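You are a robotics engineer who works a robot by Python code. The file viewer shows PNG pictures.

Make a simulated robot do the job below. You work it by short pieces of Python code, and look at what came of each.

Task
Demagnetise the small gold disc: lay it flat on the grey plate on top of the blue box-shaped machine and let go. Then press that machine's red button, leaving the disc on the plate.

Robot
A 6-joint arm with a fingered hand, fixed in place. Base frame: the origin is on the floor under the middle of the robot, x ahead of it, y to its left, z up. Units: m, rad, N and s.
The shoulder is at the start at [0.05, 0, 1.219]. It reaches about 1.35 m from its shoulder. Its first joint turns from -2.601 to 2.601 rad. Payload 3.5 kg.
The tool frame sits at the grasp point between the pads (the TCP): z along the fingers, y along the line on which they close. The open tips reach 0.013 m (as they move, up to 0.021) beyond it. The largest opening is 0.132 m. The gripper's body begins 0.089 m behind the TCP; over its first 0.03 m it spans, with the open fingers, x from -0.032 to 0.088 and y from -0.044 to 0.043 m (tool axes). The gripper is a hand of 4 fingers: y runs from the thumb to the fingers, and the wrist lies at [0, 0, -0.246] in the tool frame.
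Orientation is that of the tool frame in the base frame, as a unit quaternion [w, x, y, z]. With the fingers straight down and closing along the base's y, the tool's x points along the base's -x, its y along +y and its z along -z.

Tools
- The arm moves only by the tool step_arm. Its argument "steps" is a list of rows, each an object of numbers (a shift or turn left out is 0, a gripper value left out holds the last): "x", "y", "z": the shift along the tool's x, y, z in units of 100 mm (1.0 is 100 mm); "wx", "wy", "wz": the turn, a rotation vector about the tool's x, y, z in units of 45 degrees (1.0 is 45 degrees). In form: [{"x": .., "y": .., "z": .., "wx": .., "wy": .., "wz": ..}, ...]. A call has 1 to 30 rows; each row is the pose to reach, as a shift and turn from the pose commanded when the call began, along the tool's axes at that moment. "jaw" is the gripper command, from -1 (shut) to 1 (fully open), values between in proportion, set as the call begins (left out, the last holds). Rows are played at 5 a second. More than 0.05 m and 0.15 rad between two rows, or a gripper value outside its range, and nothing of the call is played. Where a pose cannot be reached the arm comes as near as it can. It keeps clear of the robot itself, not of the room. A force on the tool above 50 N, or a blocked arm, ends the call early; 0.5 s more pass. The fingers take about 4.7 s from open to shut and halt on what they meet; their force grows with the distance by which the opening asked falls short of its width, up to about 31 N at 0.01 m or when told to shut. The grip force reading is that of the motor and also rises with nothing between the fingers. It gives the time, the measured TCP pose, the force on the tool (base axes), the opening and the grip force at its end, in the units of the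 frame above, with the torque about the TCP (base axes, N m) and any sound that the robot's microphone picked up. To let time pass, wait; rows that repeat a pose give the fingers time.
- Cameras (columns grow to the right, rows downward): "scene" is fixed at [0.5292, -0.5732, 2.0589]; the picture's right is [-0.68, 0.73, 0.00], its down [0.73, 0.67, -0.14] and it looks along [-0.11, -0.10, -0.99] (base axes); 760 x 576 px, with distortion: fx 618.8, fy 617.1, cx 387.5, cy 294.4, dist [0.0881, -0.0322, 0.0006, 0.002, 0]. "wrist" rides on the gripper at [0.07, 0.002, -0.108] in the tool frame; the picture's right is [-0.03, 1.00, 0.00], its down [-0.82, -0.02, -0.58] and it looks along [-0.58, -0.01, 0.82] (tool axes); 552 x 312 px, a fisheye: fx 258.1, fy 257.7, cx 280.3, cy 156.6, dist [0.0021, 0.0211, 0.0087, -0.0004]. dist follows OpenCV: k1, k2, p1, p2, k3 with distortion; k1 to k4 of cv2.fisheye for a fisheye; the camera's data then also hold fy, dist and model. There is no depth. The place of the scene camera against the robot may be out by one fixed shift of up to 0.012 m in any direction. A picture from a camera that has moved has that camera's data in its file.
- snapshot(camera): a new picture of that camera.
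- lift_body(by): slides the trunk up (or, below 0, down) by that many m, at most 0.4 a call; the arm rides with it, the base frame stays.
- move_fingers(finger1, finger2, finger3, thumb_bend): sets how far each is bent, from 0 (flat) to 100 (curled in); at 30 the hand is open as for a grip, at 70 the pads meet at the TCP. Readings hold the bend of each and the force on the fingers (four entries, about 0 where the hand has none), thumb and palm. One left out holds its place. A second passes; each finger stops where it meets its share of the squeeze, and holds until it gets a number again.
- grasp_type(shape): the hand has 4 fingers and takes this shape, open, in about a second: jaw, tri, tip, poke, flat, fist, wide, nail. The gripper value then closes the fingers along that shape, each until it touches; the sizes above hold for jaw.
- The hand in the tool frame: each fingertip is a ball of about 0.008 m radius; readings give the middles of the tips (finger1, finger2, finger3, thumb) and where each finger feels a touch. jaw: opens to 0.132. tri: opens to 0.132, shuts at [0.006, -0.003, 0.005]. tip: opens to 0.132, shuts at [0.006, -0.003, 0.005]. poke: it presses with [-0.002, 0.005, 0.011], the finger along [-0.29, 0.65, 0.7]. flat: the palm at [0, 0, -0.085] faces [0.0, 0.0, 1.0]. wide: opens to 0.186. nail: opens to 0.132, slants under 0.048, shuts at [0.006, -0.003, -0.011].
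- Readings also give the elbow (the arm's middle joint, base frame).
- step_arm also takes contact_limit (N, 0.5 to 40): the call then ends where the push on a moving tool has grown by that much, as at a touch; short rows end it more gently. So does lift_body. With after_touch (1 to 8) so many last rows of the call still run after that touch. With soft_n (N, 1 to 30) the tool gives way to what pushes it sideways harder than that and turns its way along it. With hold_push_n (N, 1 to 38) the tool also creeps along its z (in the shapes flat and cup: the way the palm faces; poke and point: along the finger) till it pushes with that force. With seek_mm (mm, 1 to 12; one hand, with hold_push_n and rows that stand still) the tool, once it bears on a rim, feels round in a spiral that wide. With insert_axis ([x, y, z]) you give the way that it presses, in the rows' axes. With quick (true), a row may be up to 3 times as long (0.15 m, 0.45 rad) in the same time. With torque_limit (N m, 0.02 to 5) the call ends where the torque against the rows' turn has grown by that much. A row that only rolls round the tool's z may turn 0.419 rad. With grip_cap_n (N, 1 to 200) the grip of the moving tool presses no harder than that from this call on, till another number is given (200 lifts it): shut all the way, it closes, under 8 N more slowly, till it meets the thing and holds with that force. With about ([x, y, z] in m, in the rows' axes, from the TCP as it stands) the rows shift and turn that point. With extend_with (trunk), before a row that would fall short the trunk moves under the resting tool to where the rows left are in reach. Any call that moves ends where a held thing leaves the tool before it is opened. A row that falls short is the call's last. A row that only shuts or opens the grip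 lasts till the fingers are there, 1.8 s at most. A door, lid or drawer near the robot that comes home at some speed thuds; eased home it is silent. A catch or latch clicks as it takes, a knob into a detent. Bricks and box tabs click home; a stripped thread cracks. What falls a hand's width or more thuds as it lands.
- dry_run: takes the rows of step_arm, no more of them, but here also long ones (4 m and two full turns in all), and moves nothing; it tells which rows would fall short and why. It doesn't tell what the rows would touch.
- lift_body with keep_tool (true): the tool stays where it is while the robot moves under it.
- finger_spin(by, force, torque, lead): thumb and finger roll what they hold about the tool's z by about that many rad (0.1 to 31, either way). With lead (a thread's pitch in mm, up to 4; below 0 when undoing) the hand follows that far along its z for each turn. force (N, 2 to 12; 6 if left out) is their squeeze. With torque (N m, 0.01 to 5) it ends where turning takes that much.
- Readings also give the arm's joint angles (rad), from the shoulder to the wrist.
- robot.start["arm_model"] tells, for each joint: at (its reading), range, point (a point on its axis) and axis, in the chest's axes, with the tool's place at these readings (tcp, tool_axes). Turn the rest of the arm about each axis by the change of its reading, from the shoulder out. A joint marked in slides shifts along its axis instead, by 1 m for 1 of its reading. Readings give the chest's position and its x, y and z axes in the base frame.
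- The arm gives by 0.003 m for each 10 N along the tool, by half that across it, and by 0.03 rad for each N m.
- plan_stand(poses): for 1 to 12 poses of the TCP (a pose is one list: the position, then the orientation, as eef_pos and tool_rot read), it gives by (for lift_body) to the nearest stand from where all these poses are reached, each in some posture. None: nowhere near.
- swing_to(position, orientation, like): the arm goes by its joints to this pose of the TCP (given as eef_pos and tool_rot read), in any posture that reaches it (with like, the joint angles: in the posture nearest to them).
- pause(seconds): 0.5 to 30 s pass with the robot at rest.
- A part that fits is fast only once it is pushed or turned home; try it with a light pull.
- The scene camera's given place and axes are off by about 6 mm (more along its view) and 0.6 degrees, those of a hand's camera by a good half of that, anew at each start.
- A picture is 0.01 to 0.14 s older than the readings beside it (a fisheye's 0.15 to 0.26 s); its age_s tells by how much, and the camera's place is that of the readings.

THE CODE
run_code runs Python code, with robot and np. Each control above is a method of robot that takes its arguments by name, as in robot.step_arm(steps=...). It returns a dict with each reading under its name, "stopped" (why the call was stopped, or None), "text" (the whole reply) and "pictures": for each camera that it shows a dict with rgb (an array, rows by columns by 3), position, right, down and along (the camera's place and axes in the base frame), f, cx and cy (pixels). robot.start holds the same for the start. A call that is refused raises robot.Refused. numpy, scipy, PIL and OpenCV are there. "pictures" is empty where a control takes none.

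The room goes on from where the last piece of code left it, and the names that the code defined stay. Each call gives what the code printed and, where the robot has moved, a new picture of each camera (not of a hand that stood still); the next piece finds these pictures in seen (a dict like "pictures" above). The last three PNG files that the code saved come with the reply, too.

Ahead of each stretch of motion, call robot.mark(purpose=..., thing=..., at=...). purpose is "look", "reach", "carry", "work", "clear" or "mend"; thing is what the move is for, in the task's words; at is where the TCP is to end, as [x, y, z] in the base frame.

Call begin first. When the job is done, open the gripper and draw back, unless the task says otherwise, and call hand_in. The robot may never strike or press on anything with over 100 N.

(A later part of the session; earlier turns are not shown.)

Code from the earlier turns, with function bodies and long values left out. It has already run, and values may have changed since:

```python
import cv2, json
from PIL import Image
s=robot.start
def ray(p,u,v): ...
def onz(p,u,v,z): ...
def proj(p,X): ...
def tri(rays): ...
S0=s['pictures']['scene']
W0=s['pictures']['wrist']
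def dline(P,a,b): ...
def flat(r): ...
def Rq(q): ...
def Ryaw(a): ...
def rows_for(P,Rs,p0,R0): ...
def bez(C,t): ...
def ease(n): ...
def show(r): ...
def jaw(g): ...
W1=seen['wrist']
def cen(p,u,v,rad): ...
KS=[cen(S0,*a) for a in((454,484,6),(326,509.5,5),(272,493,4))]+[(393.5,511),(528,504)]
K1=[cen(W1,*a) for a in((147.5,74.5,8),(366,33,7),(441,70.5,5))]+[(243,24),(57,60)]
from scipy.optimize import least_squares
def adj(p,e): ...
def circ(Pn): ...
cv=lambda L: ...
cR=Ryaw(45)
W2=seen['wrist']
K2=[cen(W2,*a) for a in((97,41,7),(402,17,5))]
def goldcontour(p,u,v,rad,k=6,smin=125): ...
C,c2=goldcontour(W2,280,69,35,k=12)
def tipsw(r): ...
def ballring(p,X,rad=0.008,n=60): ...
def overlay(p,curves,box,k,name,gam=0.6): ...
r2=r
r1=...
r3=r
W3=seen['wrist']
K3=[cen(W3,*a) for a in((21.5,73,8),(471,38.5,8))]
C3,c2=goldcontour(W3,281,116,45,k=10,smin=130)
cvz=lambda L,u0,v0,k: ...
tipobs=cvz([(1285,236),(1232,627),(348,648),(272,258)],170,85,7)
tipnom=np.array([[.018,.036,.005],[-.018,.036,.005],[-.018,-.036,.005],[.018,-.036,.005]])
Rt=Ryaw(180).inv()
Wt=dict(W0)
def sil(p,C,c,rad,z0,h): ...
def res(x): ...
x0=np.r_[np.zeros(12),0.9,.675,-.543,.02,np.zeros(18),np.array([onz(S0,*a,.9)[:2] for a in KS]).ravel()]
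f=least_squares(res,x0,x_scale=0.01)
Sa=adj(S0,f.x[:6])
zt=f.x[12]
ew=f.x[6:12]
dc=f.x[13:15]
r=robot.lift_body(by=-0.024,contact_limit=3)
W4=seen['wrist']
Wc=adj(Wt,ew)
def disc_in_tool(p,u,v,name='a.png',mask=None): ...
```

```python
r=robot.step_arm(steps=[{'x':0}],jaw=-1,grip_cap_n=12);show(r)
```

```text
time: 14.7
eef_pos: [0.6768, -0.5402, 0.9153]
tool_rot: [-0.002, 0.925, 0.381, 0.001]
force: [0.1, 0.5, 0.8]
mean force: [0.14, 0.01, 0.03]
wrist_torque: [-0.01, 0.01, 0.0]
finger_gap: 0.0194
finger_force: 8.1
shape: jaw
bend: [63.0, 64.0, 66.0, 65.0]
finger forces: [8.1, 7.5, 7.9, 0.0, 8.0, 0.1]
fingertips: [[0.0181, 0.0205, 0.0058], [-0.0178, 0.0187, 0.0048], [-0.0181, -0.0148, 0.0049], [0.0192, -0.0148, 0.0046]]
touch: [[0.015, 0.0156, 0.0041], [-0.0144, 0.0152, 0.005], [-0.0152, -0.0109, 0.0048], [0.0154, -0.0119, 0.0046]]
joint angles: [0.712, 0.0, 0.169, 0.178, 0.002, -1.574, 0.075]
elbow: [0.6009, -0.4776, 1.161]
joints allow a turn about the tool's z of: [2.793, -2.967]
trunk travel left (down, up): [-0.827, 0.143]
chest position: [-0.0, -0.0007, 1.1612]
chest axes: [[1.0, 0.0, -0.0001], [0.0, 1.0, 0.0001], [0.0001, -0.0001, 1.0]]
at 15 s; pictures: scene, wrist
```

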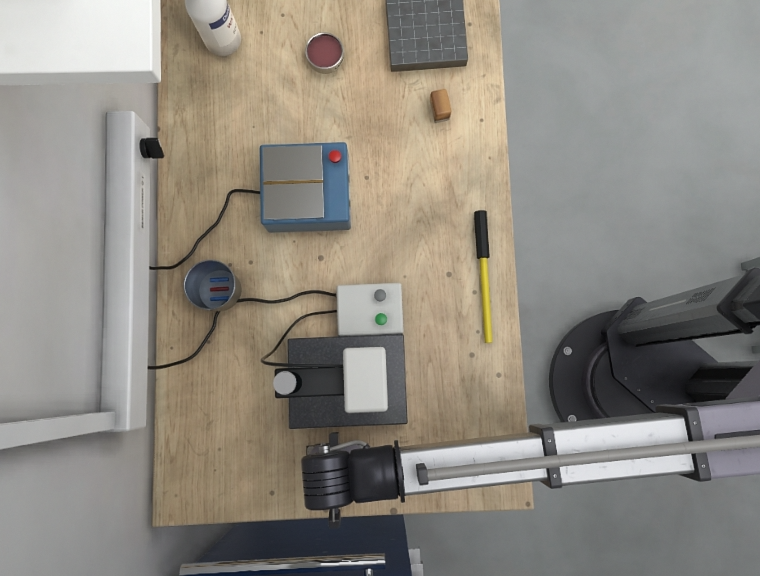

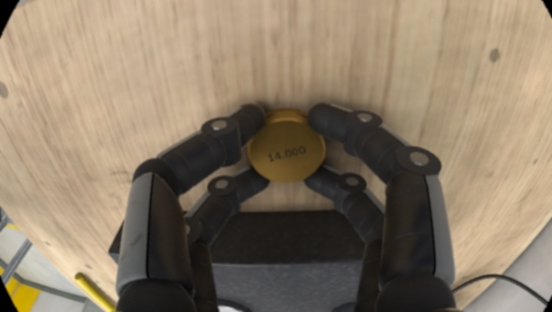

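```python
from scipy.interpolate import CubicSpline
pc_s=cvz([(147,180),(615,163),(632,742),(155,753)],245,125,8)
PL=np.array([onz(Sa,*a,0.968) for a in pc_s]);plate=PL.mean(0);btn_s=cvz([(720,248)],245,125,8)[0]
print(PL,plate,onz(Sa,*btn_s,0.975))
robot.mark(purpose='carry',thing='small gold disc',at=[float(plate[0]),float(plate[1]),0.983])
r=robot.lift_body(by=0.115);show(r)
ff=r['finger forces']
if min(ff[0],ff[1],ff[2],ff[4])>3:
    cp=np.array(r['eef_pos']);z=cp[2]
    O=onz(Sa,387.5,384.6,1.15);O[2]=z;U=np.array([-0.70,0.714,0]);V=np.array([0.714,0.70,0])
    Wp=np.array([cp]+[O+u*U+v*V for u,v in((0.05,0.14),(0.14,0.06),(0.15,-0.09),(0.075,-0.225))]+[[plate[0],plate[1],z]])
    L=np.r_[0,np.cumsum(np.linalg.norm(np.diff(Wp,axis=0),axis=1))]
    P=CubicSpline(L,Wp,bc_type='natural')(ease(26)*L[-1])
    print(np.c_[(P-O)@U,(P-O)@V].T)
    rows=rows_for(P,[cR]*len(P),cp,cR)
    d=robot.dry_run(steps=rows);print(d['text'])
    if d['text'].startswith('every'):
        r=robot.step_arm(steps=rows);show(r);r5=r
```

```text
[[ 0.3615 -1.0238  0.968 ]
 [ 0.286  -0.949   0.968 ]
 [ 0.3821 -0.8528  0.968 ]
 [ 0.4566 -0.9293  0.968 ]] [ 0.3715 -0.9387  0.968 ] [ 0.2859 -0.9154  0.975 ]
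time: 16.3
eef_pos: [0.6756, -0.5414, 1.0314]
tool_rot: [-0.002, 0.925, 0.381, 0.001]
force: [-0.2, 0.7, -1.4]
wrist_torque: [-0.02, 0.0, 0.0]
finger_gap: 0.0182
finger_force: 12.3
shape: jaw
bend: [63.0, 64.0, 66.0, 65.0]
finger forces: [11.5, 10.7, 10.9, 0.0, 12.0, 0.0]
fingertips: [[0.017, 0.0185, 0.0046], [-0.0184, 0.0176, 0.005], [-0.0181, -0.0148, 0.0049], [0.0192, -0.0148, 0.0046]]
touch: [[0.0152, 0.0148, 0.0053], [-0.0151, 0.0151, 0.0051], [-0.0148, -0.011, 0.0047], [0.0146, -0.012, 0.005]]
joint angles: [0.712, 0.0, 0.171, 0.178, 0.002, -1.574, 0.077]
elbow: [0.6001, -0.4753, 1.2788]
trunk travel left (down, up): [-0.942, 0.028]
chest position: [-0.0002, 0.0004, 1.278]
chest axes: [[1.0, 0.0, 0.0001], [0.0, 1.0, 0.0], [-0.0001, 0.0, 1.0]]
[[-0.0696 -0.0477 -0.0228  0.0044  0.0335  0.0635  0.0931  0.1198  0.1409
   0.154   0.1588  0.1562  0.1472  0.1327  0.1137  0.091   0.0655  0.0381
   0.0097 -0.019  -0.0471 -0.074  -0.0992 -0.122  -0.142  -0.1588]
 [ 0.1307  0.1366  0.1419  0.1451  0.1437  0.1349  0.117   0.0908  0.0581
   0.0211 -0.0186 -0.0595 -0.0999 -0.1382 -0.1739 -0.2063 -0.2349 -0.2597
  -0.2811 -0.2997 -0.3159 -0.33   -0.3423 -0.353  -0.3622 -0.3698]]
would fall short: row 16 (row 16: the arm can't take that pose from this posture; short by 0.01 m and 0.0 rad; another posture of the arm reaches the last pose; with extend_with the robot looks for a place from which the rows are in reach)
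fingertips at the last pose, as now bent (base frame): [[0.398, -0.939, 1.026], [0.372, -0.964, 1.026], [0.349, -0.94, 1.026], [0.375, -0.914, 1.026]]
at 16 s; pictures: scene, wrist
```

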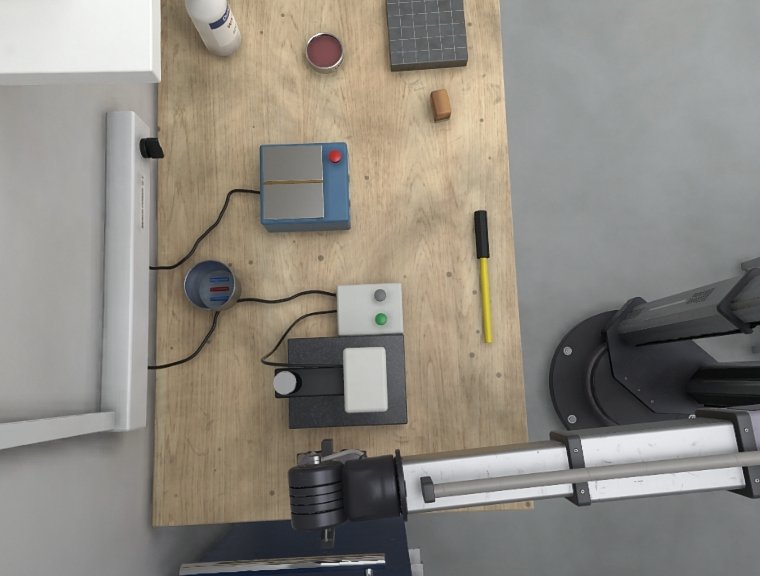

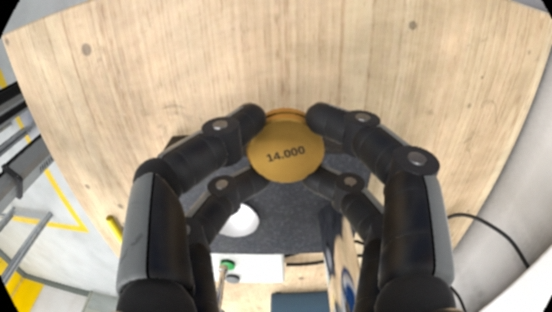

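```python
R0=Rq(r['tool_rot'])
for Rt_ in (R0,Ryaw(45)):
    rows=rows_for(P,[Rt_]*len(P),cp,R0)
    print(rows[-1],robot.dry_run(steps=rows)['text'])
Wl=adj(seen['wrist'],ew)
Image.fromarray(Wl['rgb'][262:312,250:350]).resize((1200,600),Image.BICUBIC).save('a.png')
```

```text
{'x': -4.95687, 'y': 0.67908, 'z': -0.01871, 'wx': 0.0, 'wy': 0.0, 'wz': 0.0} would fall short: row 16, 17, 18, 19, 21, 23, 24, 25, 26 (row 16: the arm can't take that pose from this posture; short by 0.019 m and 0.0 rad; no clear posture reaches the last pose from here; with extend_with the robot looks for a place from which the rows are in reach)
fingertips at the last pose, as now bent (base frame): [[0.4, -0.94, 1.028], [0.374, -0.965, 1.028], [0.35, -0.942, 1.028], [0.377, -0.915, 1.028]]
{'x': -4.95687, 'y': 0.67908, 'z': -0.01871, 'wx': -0.00373, 'wy': -0.0043, 'wz': -0.00505} would fall short: row 16, 17, 18, 19, 21, 23, 24, 25, 26 (row 16: the arm can't take that pose from this posture; short by 0.019 m and 0.0 rad; no clear posture reaches the last pose from here; with extend_with the robot looks for a place from which the rows are in reach)
fingertips at the last pose, as now bent (base frame): [[0.4, -0.94, 1.028], [0.374, -0.965, 1.028], [0.35, -0.942, 1.028], [0.376, -0.915, 1.027]]
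at 16 s; pictures: scene, wrist, a.png
```

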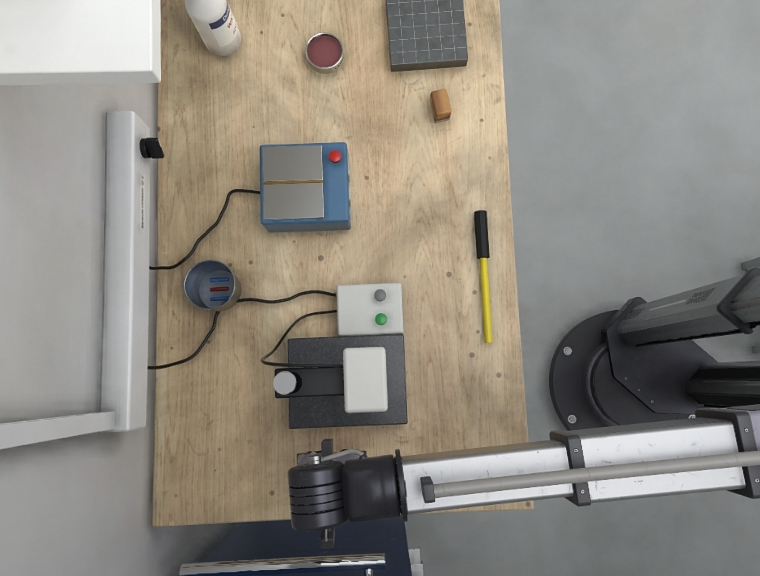

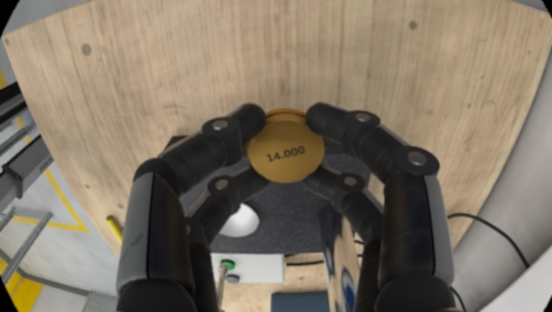

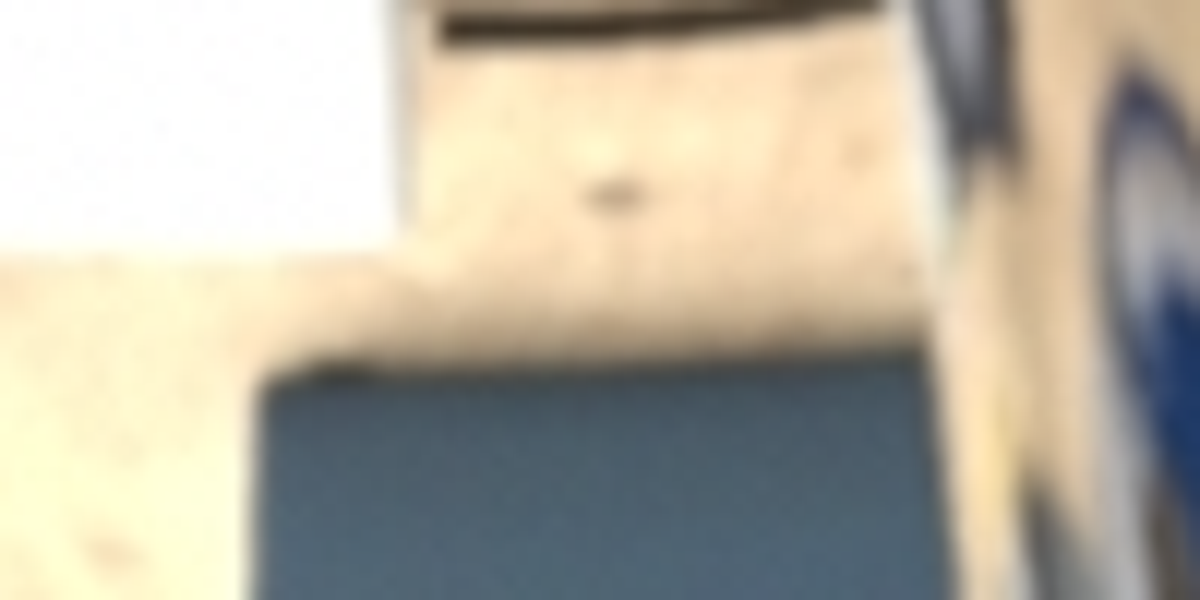

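```python
base=rows_for(P,[cR]*len(P),cp,cR)
for zz in (0.005,0.01,0.02,0.03,0.04,0.05):
    rows=[dict(a,z=zz*a['x']/base[-1]['x']) for a in base]
    print(zz,robot.dry_run(steps=rows)['text'][:70])
for zz in (-0.02,-0.01,0.01,0.02,0.03):
    print('const',zz,[robot.dry_run(steps=[dict(base[i],z=zz)])['text'][:5] for i in (0,8,15,25)])
A1=adj(W1,ew)
for h in (0.96,0.97,0.98,0.99,1.0):
    print(h,proj(A1,[onz(Sa,*pc_s[2],h),onz(Sa,*cvz([(830,765)],245,125,8)[0],h)]).ravel())
Image.fromarray(W1['rgb'][272:312,285:385]).resize((1200,480),Image.BICUBIC).save('a.png')
```

```text
0.005 every row is in reach
fingertips at the last pose, as now bent (base f
0.01 every row is in reach
fingertips at the last pose, as now bent (base f
0.02 every row is in reach
fingertips at the last pose, as now bent (base f
0.03 every row is in reach
fingertips at the last pose, as now bent (base f
0.04 would fall short: row 20, 23 (row 20: the arm can't take that pose fro
0.05 would fall short: row 20, 22, 23, 24, 26 (row 20: the arm can't take t
const -0.02 ['every', 'every', 'every', 'every']
const -0.01 ['every', 'every', 'every', 'every']
const 0.01 ['every', 'every', 'every', 'every']
const 0.02 ['every', 'would', 'would', 'every']
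const 0.03 ['would', 'would', 'would', 'would']
0.96 [318.5292 314.3503 297.6506 314.2221]
0.97 [318.5961 318.2067 297.6218 318.132 ]
0.98 [318.6602 322.151  297.5901 322.131 ]
0.99 [318.7213 326.1852 297.5552 326.2211]
1.0 [318.7791 330.3112 297.517  330.4041]
at 16 s; pictures: scene, wrist, a.png
```

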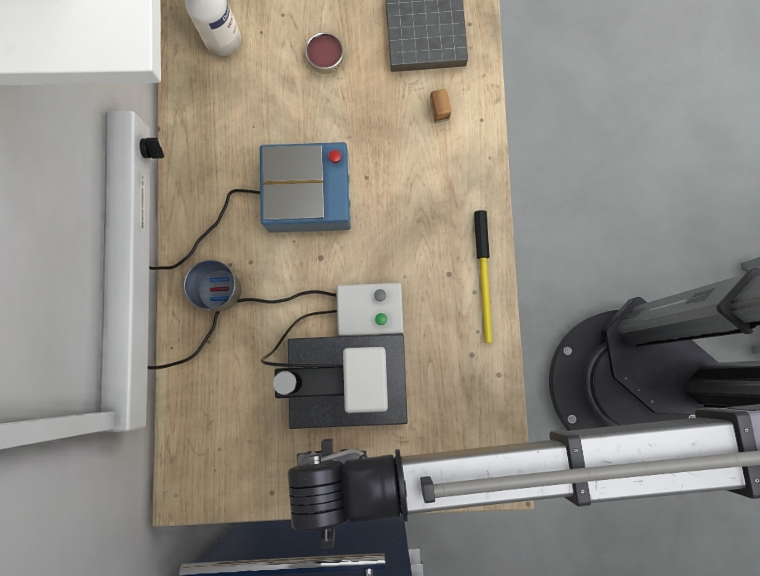

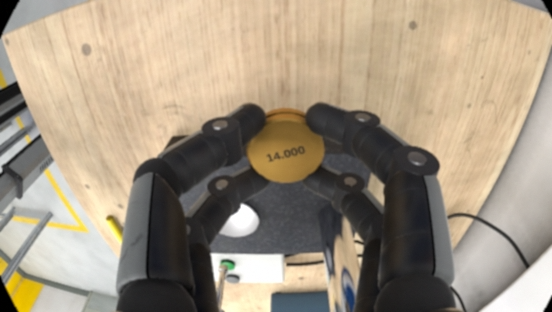

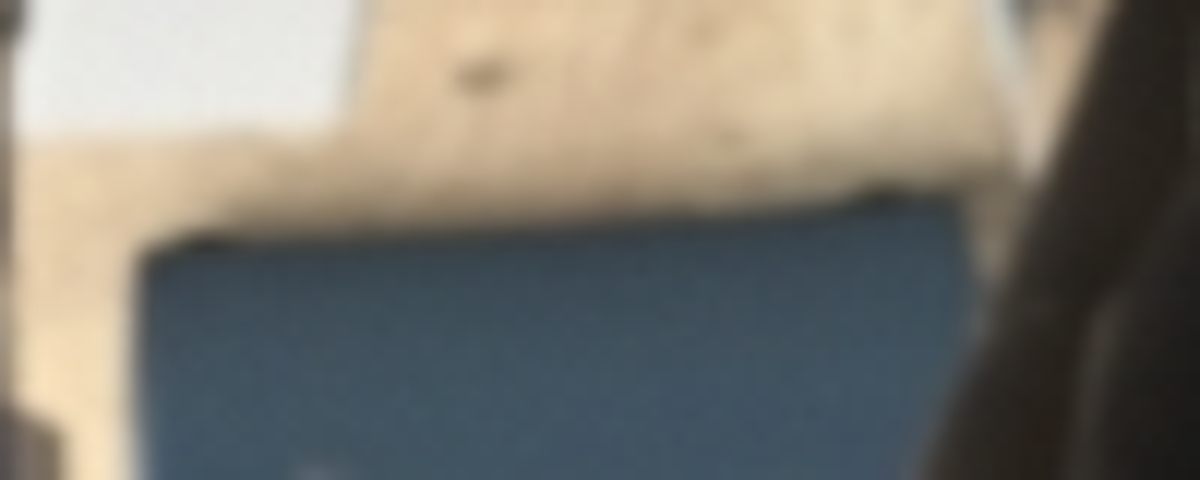

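```python
rows=[dict(a,z=0.015*a['x']/base[-1]['x']) for a in base]
r=robot.step_arm(steps=rows);show(r);r5=r
```

```text
time: 20.2
eef_pos: [0.3108, -0.6745, 1.0306]
tool_rot: [-0.002, 0.925, 0.381, 0.001]
force: [0.3, -0.5, -0.9]
wrist_torque: [0.01, -0.02, -0.03]
finger_gap: 0.0182
finger_force: 12.1
shape: jaw
bend: [64.0, 64.0, 66.0, 65.0]
finger forces: [11.8, 11.2, 10.4, 0.0, 13.4, 0.1]
fingertips: [[0.017, 0.0185, 0.0046], [-0.0184, 0.0176, 0.005], [-0.0181, -0.0148, 0.0049], [0.0192, -0.0148, 0.0046]]
touch: [[0.0152, 0.0149, 0.0048], [-0.0146, 0.015, 0.0053], [-0.0155, -0.0108, 0.0052], [0.0158, -0.0112, 0.0049]]
joint angles: [1.201, 0.0, 0.119, 0.126, 0.0, -1.576, -0.414]
elbow: [0.2761, -0.5835, 1.2765]
out of reach, approached as far as the arm can: row 17 (row 17: the arm can't take that pose from this posture; short by 0.01 m and 0.0 rad)
joints allow a turn about the tool's z of: [3.316, -2.443]
trunk travel left (down, up): [-0.942, 0.028]
chest position: [-0.0004, -0.0006, 1.2776]
chest axes: [[1.0, -0.0001, -0.0001], [0.0001, 1.0, -0.0002], [0.0001, 0.0002, 1.0]]
at 20 s; pictures: scene, wrist
```

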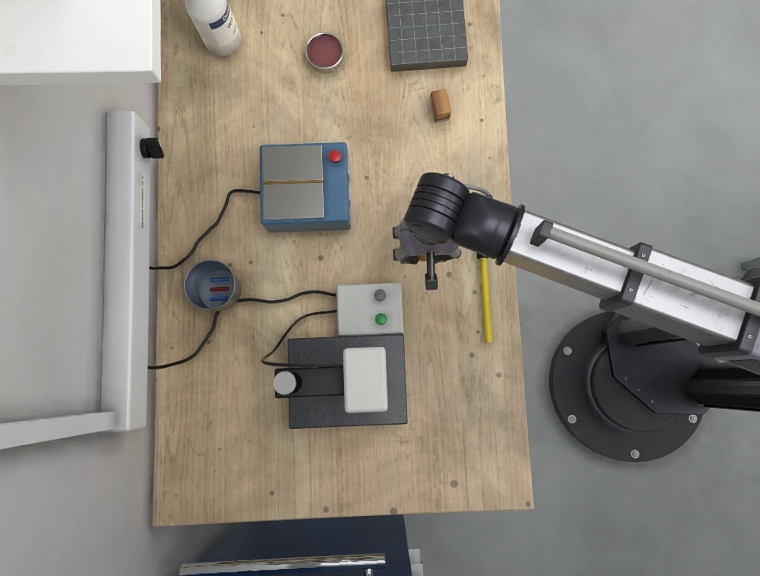

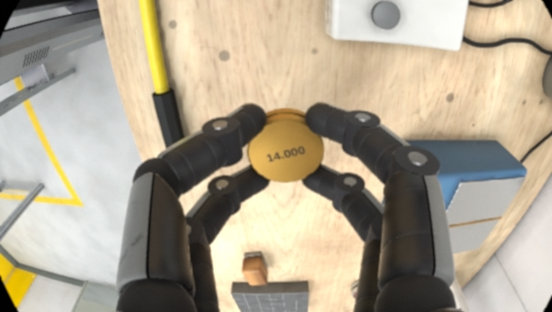

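```python
W5=seen['wrist'];A5=adj(W5,ew)
overlay(W5,[proj(A5,[onz(Sa,*a,h) for a in pc_s]) for h in (0.96,0.97,0.98,0.99)],(400,125,552,275),7,'a.png',gam=1)
cp=np.array(r['eef_pos']);goal=np.r_[plate[:2],cp[2]]
P=[cp+(goal-cp)*t for t in ease(10)]
base=rows_for(P,[cR]*len(P),cp,cR)
for zz in (-0.04,-0.03,-0.02,-0.01,0,0.01,0.02,0.03):
    rows=[dict(a,z=zz*a['x']/base[-1]['x']) for a in base]
    t=robot.dry_run(steps=rows)['text'];print(zz,t[:40],t[-26:])
```

```text
-0.04 would fall short: row 4, 6, 7, 8, 9, 10  ], [0.376, -0.914, 1.031]]
-0.03 would fall short: row 7, 8, 9, 10 (row 7 3], [0.376, -0.914, 1.03]]
-0.02 would fall short: row 8, 9, 10 (row 8: t ], [0.376, -0.914, 1.029]]
-0.01 every row is in reach
fingertips at the  ], [0.376, -0.914, 1.028]]
0 every row is in reach
fingertips at the  ], [0.376, -0.914, 1.027]]
0.01 every row is in reach
fingertips at the  ], [0.376, -0.914, 1.026]]
0.02 every row is in reach
fingertips at the  ], [0.376, -0.914, 1.025]]
0.03 every row is in reach
fingertips at the  ], [0.376, -0.914, 1.024]]
at 20 s; pictures: scene, wrist, a.png
```

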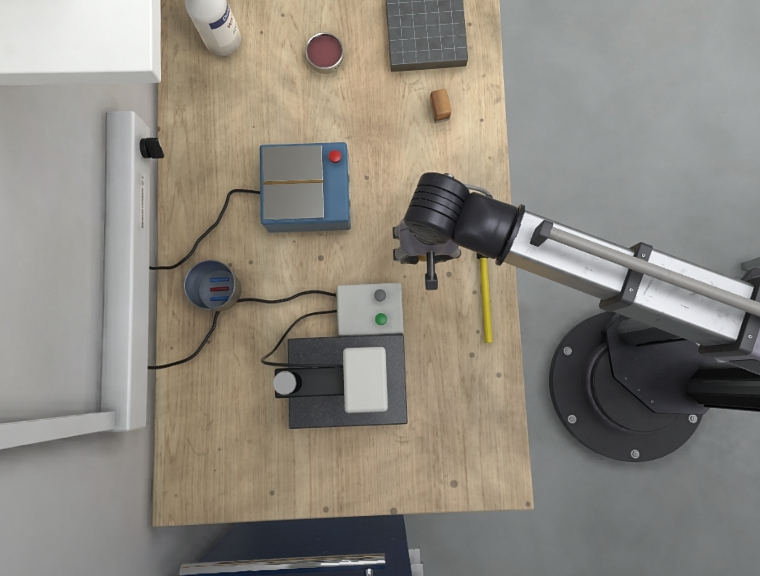

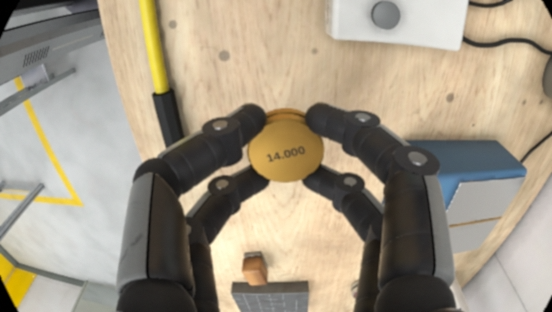

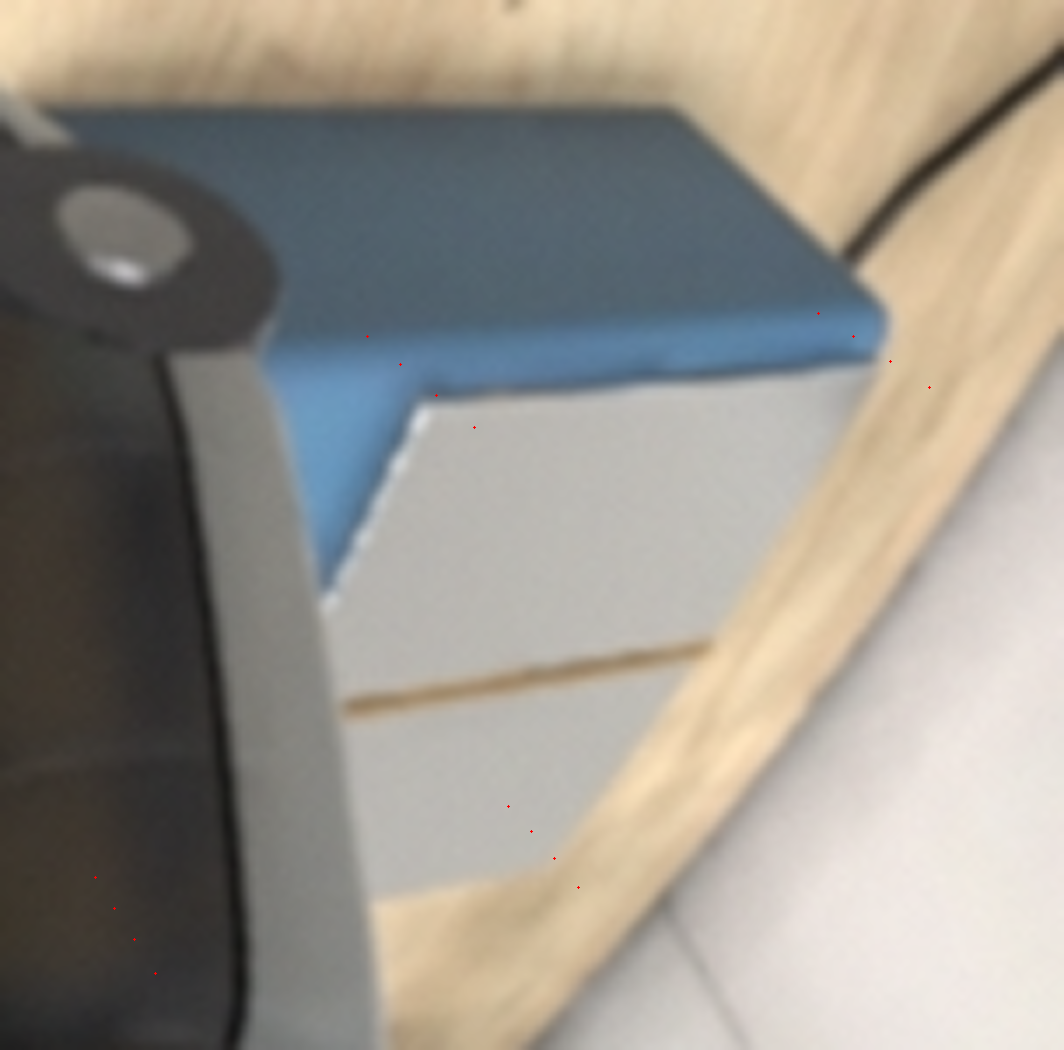

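```python
wc=cvz([(548,866),(423,402),(880,364)],400,125,7)
TT=[tri([ray(Sa,*pc_s[i]),ray(A5,*w)]) for i,w in zip((0,2,3),wc)];print(TT)
plate=(TT[0][0]+TT[1][0])/2;print(plate)
robot.mark(purpose='carry',thing='small gold disc',at=[float(plate[0]),float(plate[1]),0.994])
goal=np.r_[plate[:2],cp[2]]-cR.apply([0,0.002,0])
P=[cp+(goal-cp)*t for t in ease(9)]
base=rows_for(P,[cR]*len(P),cp,cR)
rows=[dict(a,z=0.005*a['x']/base[-1]['x']) for a in base]
t=robot.dry_run(steps=rows)['text'];print(t)
if t.startswith('every'):
    r=robot.step_arm(steps=rows);show(r);r6=r
```

```text
[(array([ 0.3624, -1.0187,  0.9806]), [0.000953973712402897, 0.0009539737124029795]), (array([ 0.3826, -0.8502,  0.979 ]), [0.0009862466161367847, 0.0009862466161368211]), (array([ 0.4567, -0.9261,  0.9786]), [0.0006812785914366303, 0.0006812785914364813])]
[ 0.3725 -0.9344  0.9798]
every row is in reach
fingertips at the last pose, as now bent (base frame): [[0.398, -0.933, 1.027], [0.372, -0.958, 1.027], [0.349, -0.935, 1.027], [0.375, -0.909, 1.027]]
time: 22.0
eef_pos: [0.3534, -0.8563, 1.0315]
tool_rot: [-0.002, 0.925, 0.381, 0.001]
force: [-0.5, 0.4, -1.5]
wrist_torque: [0.02, -0.02, 0.0]
finger_gap: 0.0183
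finger_force: 11.9
shape: jaw
bend: [64.0, 64.0, 66.0, 65.0]
finger forces: [12.0, 11.1, 10.5, 0.0, 13.5, 0.1]
fingertips: [[0.017, 0.0185, 0.0046], [-0.0184, 0.0176, 0.005], [-0.0181, -0.0148, 0.0049], [0.0192, -0.0148, 0.0046]]
touch: [[0.0144, 0.0144, 0.0052], [-0.0146, 0.0156, 0.0054], [-0.0149, -0.0115, 0.0049], [0.0153, -0.0107, 0.0054]]
joint angles: [1.23, 0.0, 0.211, 0.216, 0.0, -1.574, -0.442]
elbow: [0.319, -0.7618, 1.2777]
out of reach, approached as far as the arm can: row 7 (row 7: the arm can't take that pose from this posture; short by 0.032 m and 0.0 rad)
joints allow a turn about the tool's z of: [3.316, -2.443]
trunk travel left (down, up): [-0.942, 0.028]
chest position: [-0.0004, 0.0002, 1.2788]
chest axes: [[1.0, 0.0, -0.0001], [0.0, 1.0, 0.0003], [0.0001, -0.0003, 1.0]]
at 22 s; pictures: scene, wrist
```

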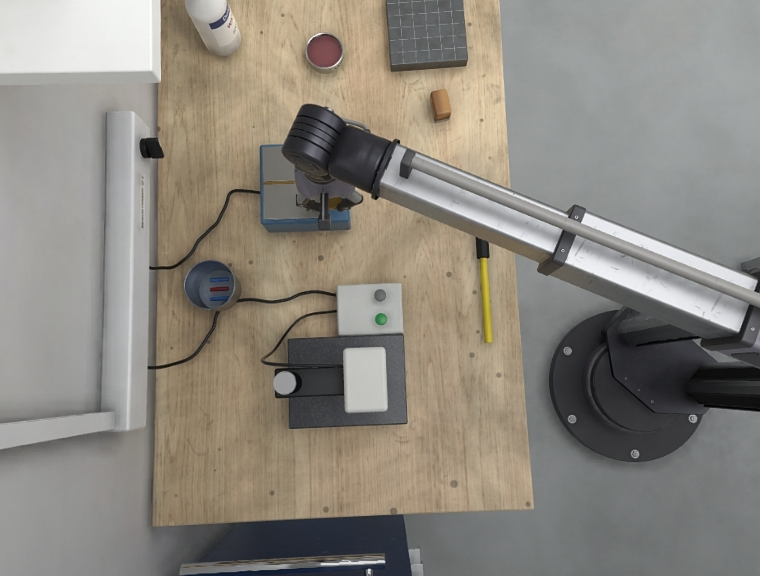

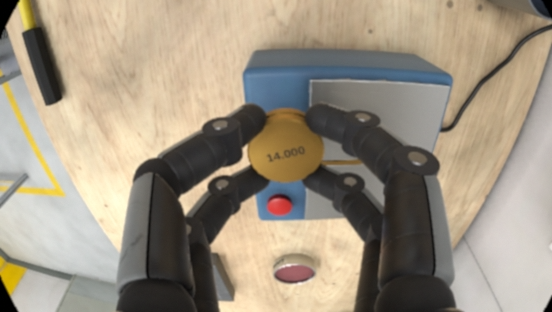

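```python
W6=seen['wrist'];A6=adj(W6,ew)
def redc(p,u,v,rad,k=8):
    u0,v0=max(0,int(u-rad)),max(0,int(v-rad))
    c=cv2.resize(p['rgb'][v0:int(v+rad),u0:int(u+rad)],None,fx=k,fy=k,interpolation=cv2.INTER_CUBIC).astype(int)
    m=((c[...,0]>c[...,2]+25)&(c[...,0]>1.5*c[...,1])).astype(np.uint8)
    cs=max(cv2.findContours(m,cv2.RETR_EXTERNAL,cv2.CHAIN_APPROX_NONE)[0],key=cv2.contourArea)
    cs=cv2.convexHull(cs);e=cv2.fitEllipse(cs)
    return (np.array(e[0])+.5)/k-.5+[u0,v0],np.array(e[1])/k
b6=redc(W6,279,205,20);bs=redc(S0,334.5,155.5,12);print(b6,bs,tri([ray(Sa,*bs[0]),ray(A6,*b6[0])]))
print(onz(A6,310,79.5,.979),onz(A6,450,86,.979),onz(A6,305,219,.979))
Image.fromarray(W6['rgb'][175:235,245:325]).resize((960,720),Image.BICUBIC).save('a.png')
def level_move(r,xy,n,yaw=45,**kw):
    p0=np.array(r['eef_pos']);R0=Rq(r['tool_rot']);g=np.r_[xy,p0[2]]
    P=[p0+(g-p0)*t for t in ease(n)]
    return robot.step_arm(steps=rows_for(P,[Ryaw(yaw)]*n,p0,R0),**kw)
r=level_move(r,goal[:2],4);show(r);r7=r
```

```text
(array([278.8939, 205.1311]), array([20.3456, 25.5706])) (array([334.5098, 155.7726]), array([12.4134, 12.6181])) (array([ 0.2886, -0.9125,  0.9844]), [0.00038646360787395145, 0.00038646360787365265])
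[ 0.3812 -0.8535  0.979 ] [ 0.4561 -0.9284  0.979 ] [ 0.2875 -0.9477  0.979 ]
time: 23.3
eef_pos: [0.3714, -0.9328, 1.0313]
tool_rot: [0.002, 0.923, 0.385, 0.002]
force: [0.6, 1.1, -1.5]
wrist_torque: [-0.01, 0.03, 0.02]
finger_gap: 0.0181
finger_force: 12.3
shape: jaw
bend: [64.0, 64.0, 66.0, 65.0]
finger forces: [12.0, 10.9, 10.1, 0.0, 13.6, 0.1]
fingertips: [[0.017, 0.0185, 0.0046], [-0.0184, 0.0176, 0.005], [-0.0181, -0.0148, 0.0049], [0.0192, -0.0148, 0.0046]]
touch: [[0.0152, 0.0151, 0.0051], [-0.0151, 0.0156, 0.0047], [-0.0149, -0.0109, 0.004], [0.0153, -0.0114, 0.0041]]
joint angles: [1.239, 0.0, 0.25, 0.257, 0.003, -1.567, -0.461]
elbow: [0.3404, -0.8374, 1.2783]
joints allow a turn about the tool's z of: [3.316, -2.443]
trunk travel left (down, up): [-0.942, 0.028]
chest position: [-0.0004, 0.0004, 1.2788]
chest axes: [[1.0, 0.0, -0.0001], [0.0, 1.0, 0.0001], [0.0001, -0.0001, 1.0]]
at 23 s; pictures: scene, wrist, a.png
```

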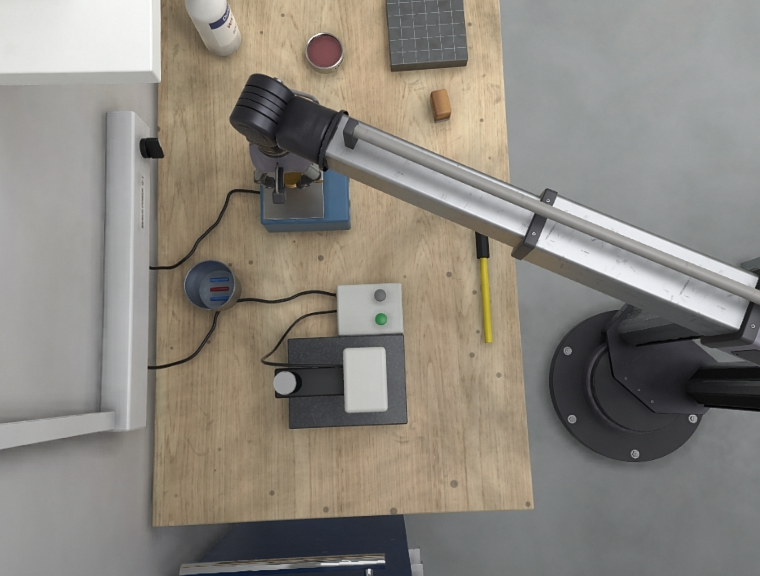

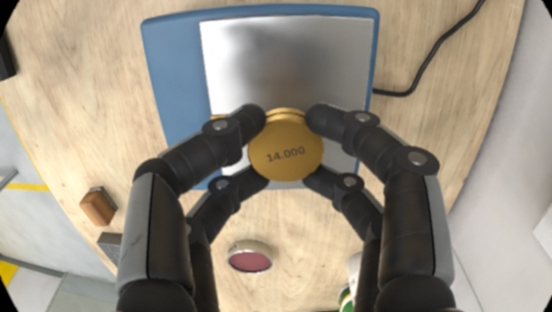

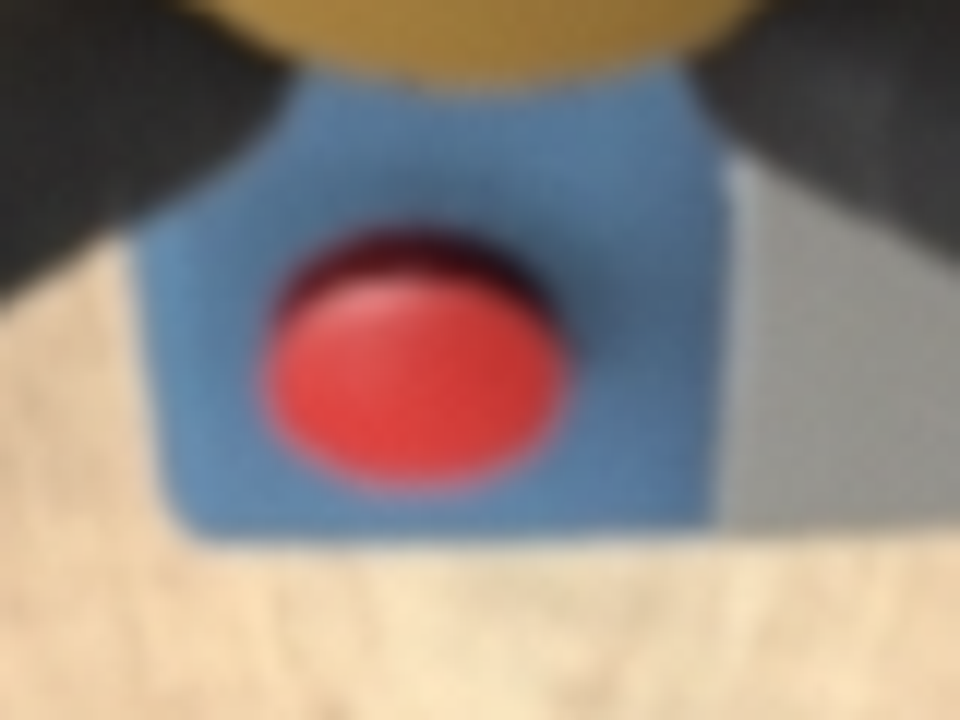

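```python
r=robot.lift_body(by=-0.041,contact_limit=2.5);show(r)
```

```text
time: 26.2
eef_pos: [0.3713, -0.9325, 0.9948]
tool_rot: [0.003, 0.923, 0.385, 0.001]
force: [0.5, 0.3, -2.5]
wrist_torque: [0.03, 0.01, 0.02]
finger_gap: 0.0185
finger_force: 11.7
shape: jaw
bend: [64.0, 64.0, 66.0, 65.0]
finger forces: [12.1, 11.5, 10.2, 0.1, 14.0, 0.0]
fingertips: [[0.017, 0.0185, 0.0046], [-0.0184, 0.0176, 0.005], [-0.0181, -0.0148, 0.0049], [0.019, -0.0153, 0.004]]
touch: [[0.0146, 0.0146, 0.0049], [-0.0149, 0.015, 0.0049], [-0.0147, -0.0111, 0.0051], [0.0142, -0.0106, 0.0045]]
joint angles: [1.239, 0.0, 0.25, 0.255, 0.003, -1.567, -0.459]
elbow: [0.3375, -0.8398, 1.2398]
trunk travel left (down, up): [-0.905, 0.065]
chest position: [-0.0008, 0.0011, 1.2384]
chest axes: [[1.0, 0.0, 0.0], [0.0, 1.0, 0.0], [0.0, 0.0, 1.0]]
stopped: the force on the tool changed by as much as was asked; the commanded pose is now the measured one
at 26 s; pictures: scene, wrist
```

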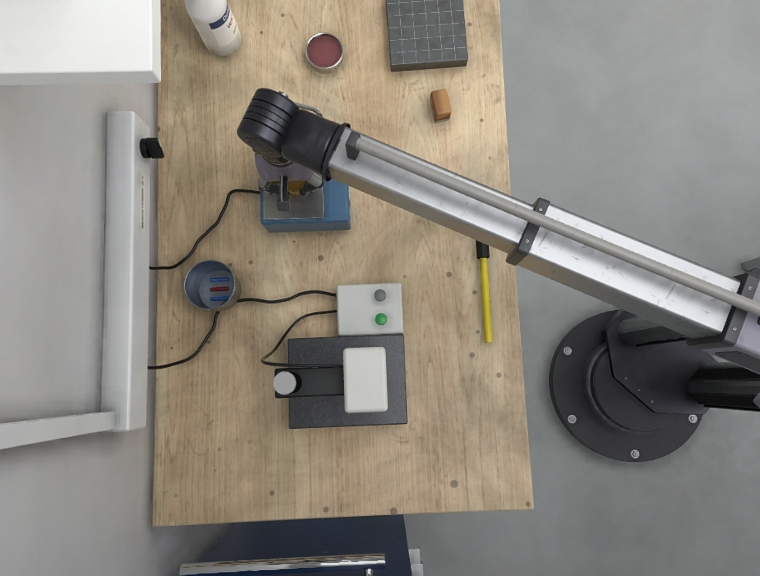

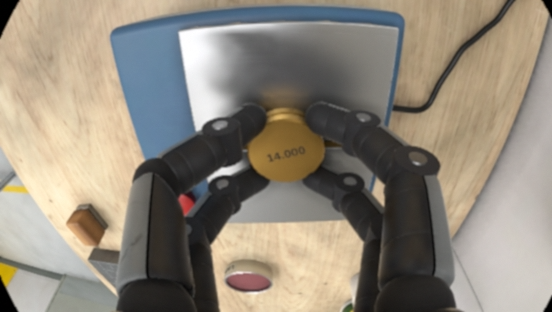

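```python
robot.mark(purpose='clear',thing='small gold disc',at=[0.371,-0.933,1.03])
r=robot.step_arm(steps=[{'x':0}],jaw=jaw(0.05));print(r['finger_gap'],r['finger forces'],r['force'],r['stopped'])
if r['finger_gap']>0.04:
    r=robot.lift_body(by=0.035);print(r['eef_pos'],r['force'],r['stopped'])
    robot.mark(purpose='reach',thing='red button',at=[0.286,-0.908,1.03])
    r=robot.grasp_type(shape='poke');show(r);r8=r
```

```text
0.0508 [0.0, 0.0, 0.0, 0.0, 0.0, 0.0] [0.5, -0.1, 1.5] None
[0.3708, -0.9323, 1.0286] [-1.1, -0.4, -0.1] None
time: 30.5
eef_pos: [0.3708, -0.9323, 1.0286]
tool_rot: [0.003, 0.923, 0.385, 0.001]
force: [0.1, -1.1, 0.4]
wrist_torque: [-0.02, -0.01, 0.02]
finger_gap: 0.0
finger_force: 0.0
shape: poke
bend: [78.0, 81.0, 80.0, 31.0]
finger forces: [0.0, 0.0, 0.0, 0.0, 0.1, 0.0]
fingertips: [[0.0179, 0.0113, -0.029], [-0.0174, 0.0093, -0.0316], [-0.018, -0.0104, -0.0296], [0.0012, -0.0007, 0.0048]]
joint angles: [1.239, 0.0, 0.25, 0.255, 0.003, -1.566, -0.459]
elbow: [0.3373, -0.8379, 1.2747]
trunk travel left (down, up): [-0.94, 0.03]
chest position: [-0.0003, -0.0003, 1.2753]
chest axes: [[1.0, 0.0, 0.0], [0.0, 1.0, 0.0], [0.0, 0.0, 1.0]]
at 30 s; pictures: scene, wrist
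```

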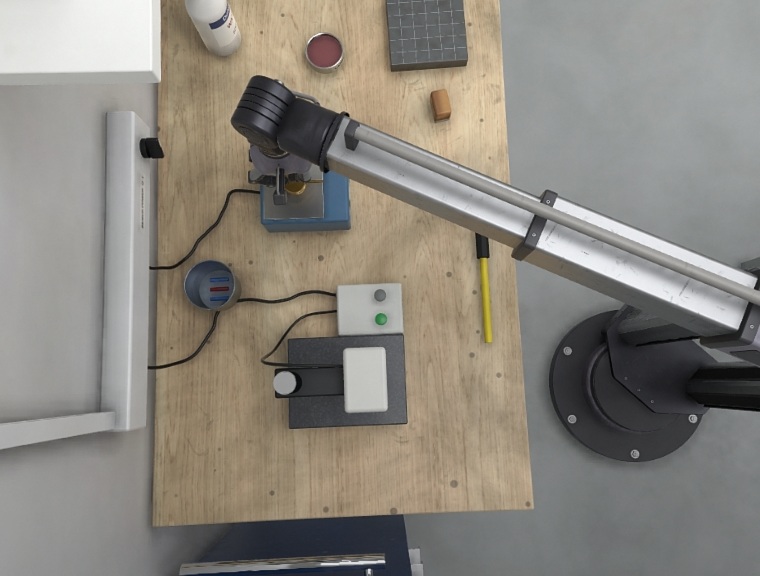

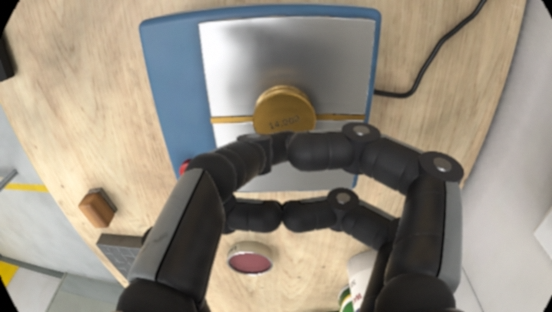

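```python
robot.mark(purpose='reach',thing='red button',at=[0.288,-0.913,1.029])
r=level_move(r,[0.288,-0.913],4);show(r);r9=r
```

```text
time: 31.9
eef_pos: [0.2865, -0.9124, 1.0298]
tool_rot: [0.0, 0.924, 0.382, 0.001]
force: [-0.9, 0.1, -0.2]
wrist_torque: [-0.02, -0.01, 0.03]
finger_gap: 0.0
finger_force: 0.0
shape: poke
bend: [80.0, 81.0, 81.0, 31.0]
finger forces: [0.0, 0.1, 0.0, 0.0, 0.0, 0.1]
fingertips: [[0.0177, 0.0111, -0.0337], [-0.0177, 0.0111, -0.0331], [-0.0181, -0.011, -0.0329], [0.0, 0.0006, 0.005]]
joint angles: [1.318, 0.0, 0.229, 0.234, 0.002, -1.573, -0.531]
elbow: [0.2621, -0.8158, 1.2741]
joints allow a turn about the tool's z of: [3.491, -2.443]
trunk travel left (down, up): [-0.94, 0.03]
chest position: [-0.0002, -0.0003, 1.2753]
chest axes: [[1.0, 0.0, -0.0001], [0.0, 1.0, 0.0], [0.0001, 0.0, 1.0]]
at 32 s; pictures: scene, wrist
```

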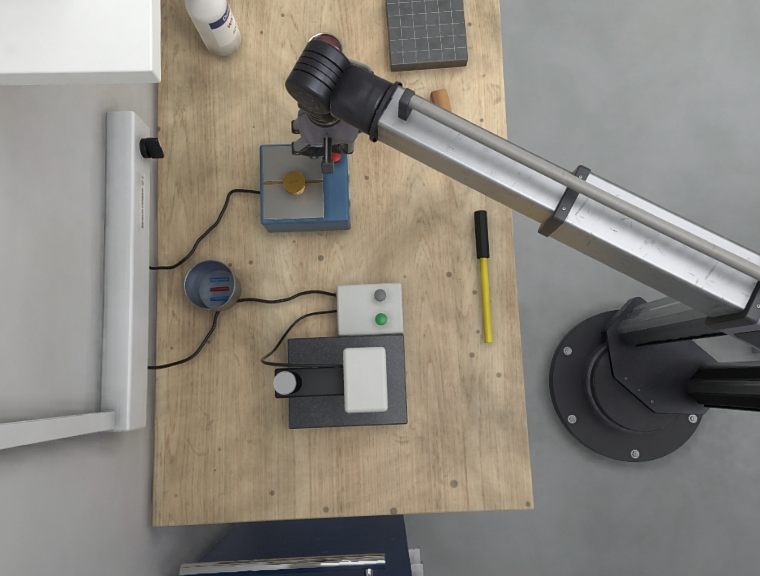

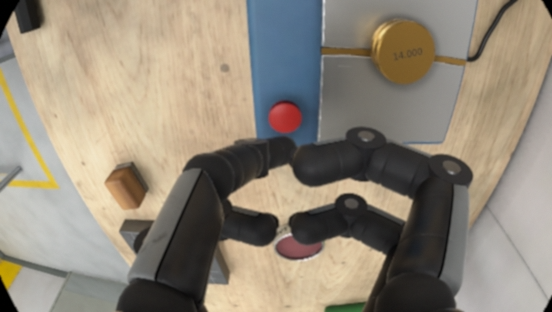

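```python
W9=seen['wrist'];A9=adj(W9,ew);S9=seen['scene']
b9=redc(W9,285,117,25);print(b9,tri([ray(A9,*b9[0]),ray(A6,*b6[0])]))
for zb in (0.982,0.985,0.988): print(zb,onz(Wc,*b9[0],1.0292-zb))
Image.fromarray(W9['rgb'][85:175,235:335]).resize((1000,900),Image.BICUBIC).save('a.png')
```

```text
(array([284.5452, 116.9418]), array([31.8735, 33.5972])) (array([ 0.2845, -0.9169,  0.9788]), [3.4311298846035304e-05, 3.4311298846027735e-05])
0.982 [-0.0023  0.0023  0.0472]
0.985 [-0.0008  0.0023  0.0442]
0.988 [0.0007 0.0022 0.0412]
at 32 s; pictures: a.png
```

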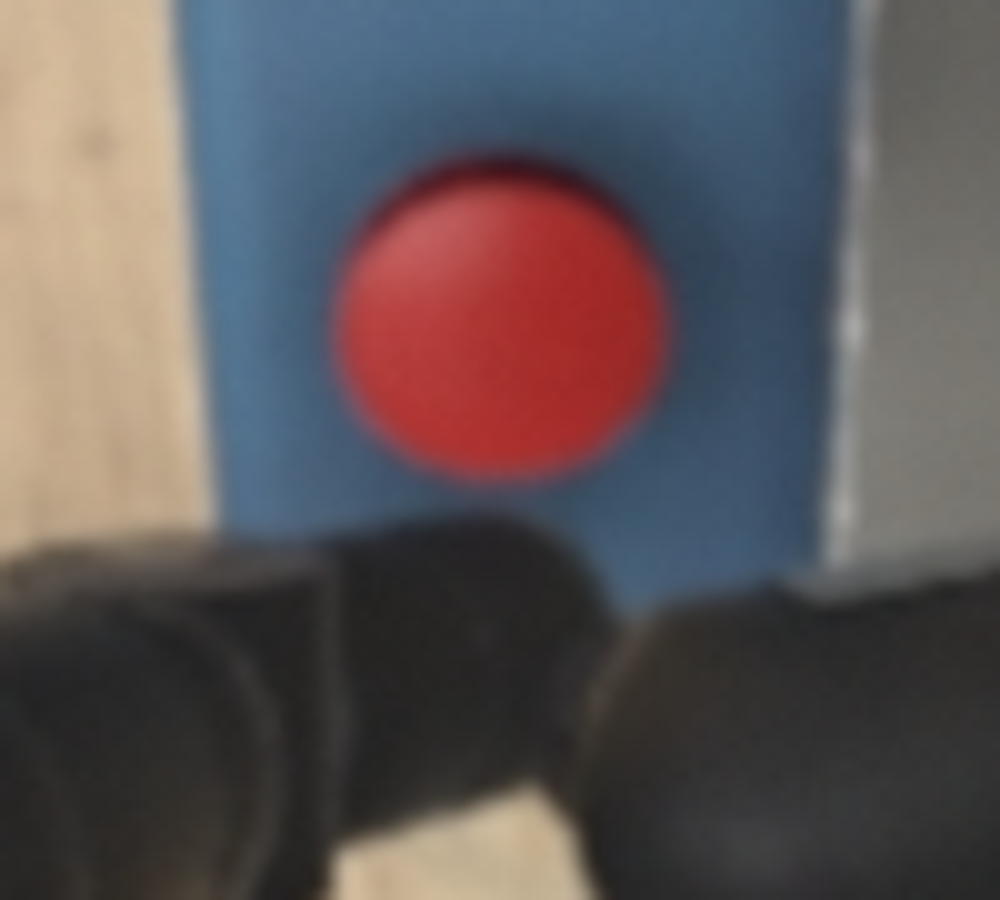

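```python
robot.mark(purpose='work',thing='red button',at=[0.287,-0.913,0.993])
r=robot.lift_body(by=-0.042,contact_limit=8);show(r)
```

```text
time: 34.8
eef_pos: [0.2856, -0.9105, 0.9938]
tool_rot: [0.0, 0.924, 0.382, 0.0]
force: [-0.2, 0.0, 3.4]
wrist_torque: [0.0, 0.02, -0.03]
finger_gap: 0.0
finger_force: 0.0
shape: poke
bend: [80.0, 81.0, 81.0, 31.0]
finger forces: [0.0, 0.0, 0.1, 0.0, 3.4, 0.0]
fingertips: [[0.0177, 0.0111, -0.0337], [-0.0177, 0.0111, -0.0331], [-0.0181, -0.011, -0.0329], [-0.0003, 0.0011, 0.0052]]
touch: [-, -, -, [0.0018, 0.0021, 0.015]]
joint angles: [1.318, 0.0, 0.229, 0.234, 0.0, -1.573, -0.531]
elbow: [0.2616, -0.8163, 1.2402]
trunk travel left (down, up): [-0.905, 0.065]
chest position: [0.0001, -0.0003, 1.2404]
chest axes: [[1.0, 0.0, 0.0002], [0.0, 1.0, -0.0005], [-0.0002, 0.0005, 1.0]]
heard: click
stopped: the force on the tool changed by as much as was asked; the commanded pose is now the measured one
at 35 s; pictures: scene, wrist
```

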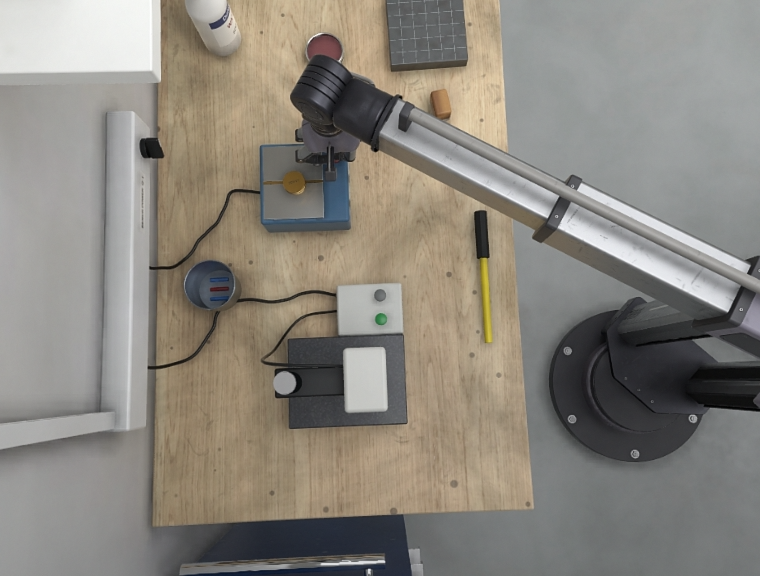

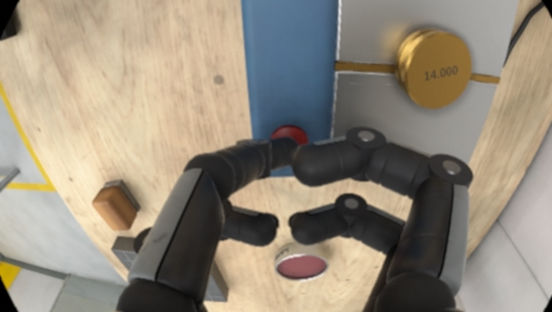

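```python
robot.mark(purpose='clear',thing='red button',at=[0.245,-0.75,1.05])
r=robot.lift_body(by=0.055);show(r)
r=robot.grasp_type(shape='jaw');print([l for l in r['text'].split('\n') if 'heard' in l])
r=level_move(r,[0.245,-0.75],6,jaw=1);show(r)
```

```text
time: 36.0
eef_pos: [0.2864, -0.9131, 1.0485]
tool_rot: [-0.001, 0.924, 0.382, 0.001]
force: [0.9, 0.7, -1.0]
wrist_torque: [-0.02, 0.04, -0.04]
finger_gap: 0.0
finger_force: 0.0
shape: poke
bend: [80.0, 81.0, 81.0, 31.0]
finger forces: [0.1, 0.0, 0.1, 0.0, 0.0, 0.1]
fingertips: [[0.0177, 0.0111, -0.0337], [-0.0177, 0.0111, -0.0331], [-0.0181, -0.011, -0.0329], [-0.0001, -0.0002, 0.0056]]
joint angles: [1.318, 0.0, 0.229, 0.234, 0.0, -1.573, -0.531]
elbow: [0.2603, -0.8122, 1.2974]
trunk travel left (down, up): [-0.96, 0.01]
chest position: [0.0001, 0.0008, 1.2945]
chest axes: [[1.0, 0.0, -0.0001], [0.0, 1.0, 0.0001], [0.0001, -0.0001, 1.0]]
[]
time: 38.6
eef_pos: [0.2449, -0.7454, 1.0496]
tool_rot: [0.001, 0.924, 0.382, 0.001]
force: [0.1, 0.4, 1.1]
wrist_torque: [-0.02, 0.02, 0.0]
finger_gap: 0.1304
finger_force: 0.1
shape: jaw
bend: [30.0, 30.0, 30.0, 31.0]
finger forces: [0.0, 0.0, 0.0, 0.0, 0.0, 0.1]
fingertips: [[0.0176, 0.0736, 0.0046], [-0.0181, 0.0735, 0.0051], [-0.0178, -0.0745, 0.0057], [0.0178, -0.0738, 0.0055]]
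joint angles: [1.316, 0.0, 0.143, 0.148, 0.0, -1.571, -0.529]
elbow: [0.218, -0.6484, 1.2956]
joints allow a turn about the tool's z of: [3.491, -2.443]
trunk travel left (down, up): [-0.96, 0.01]
chest position: [-0.0, 0.0011, 1.2945]
chest axes: [[1.0, 0.0, 0.0], [0.0, 1.0, -0.0001], [0.0, 0.0001, 1.0]]
at 39 s; pictures: scene, wrist
```

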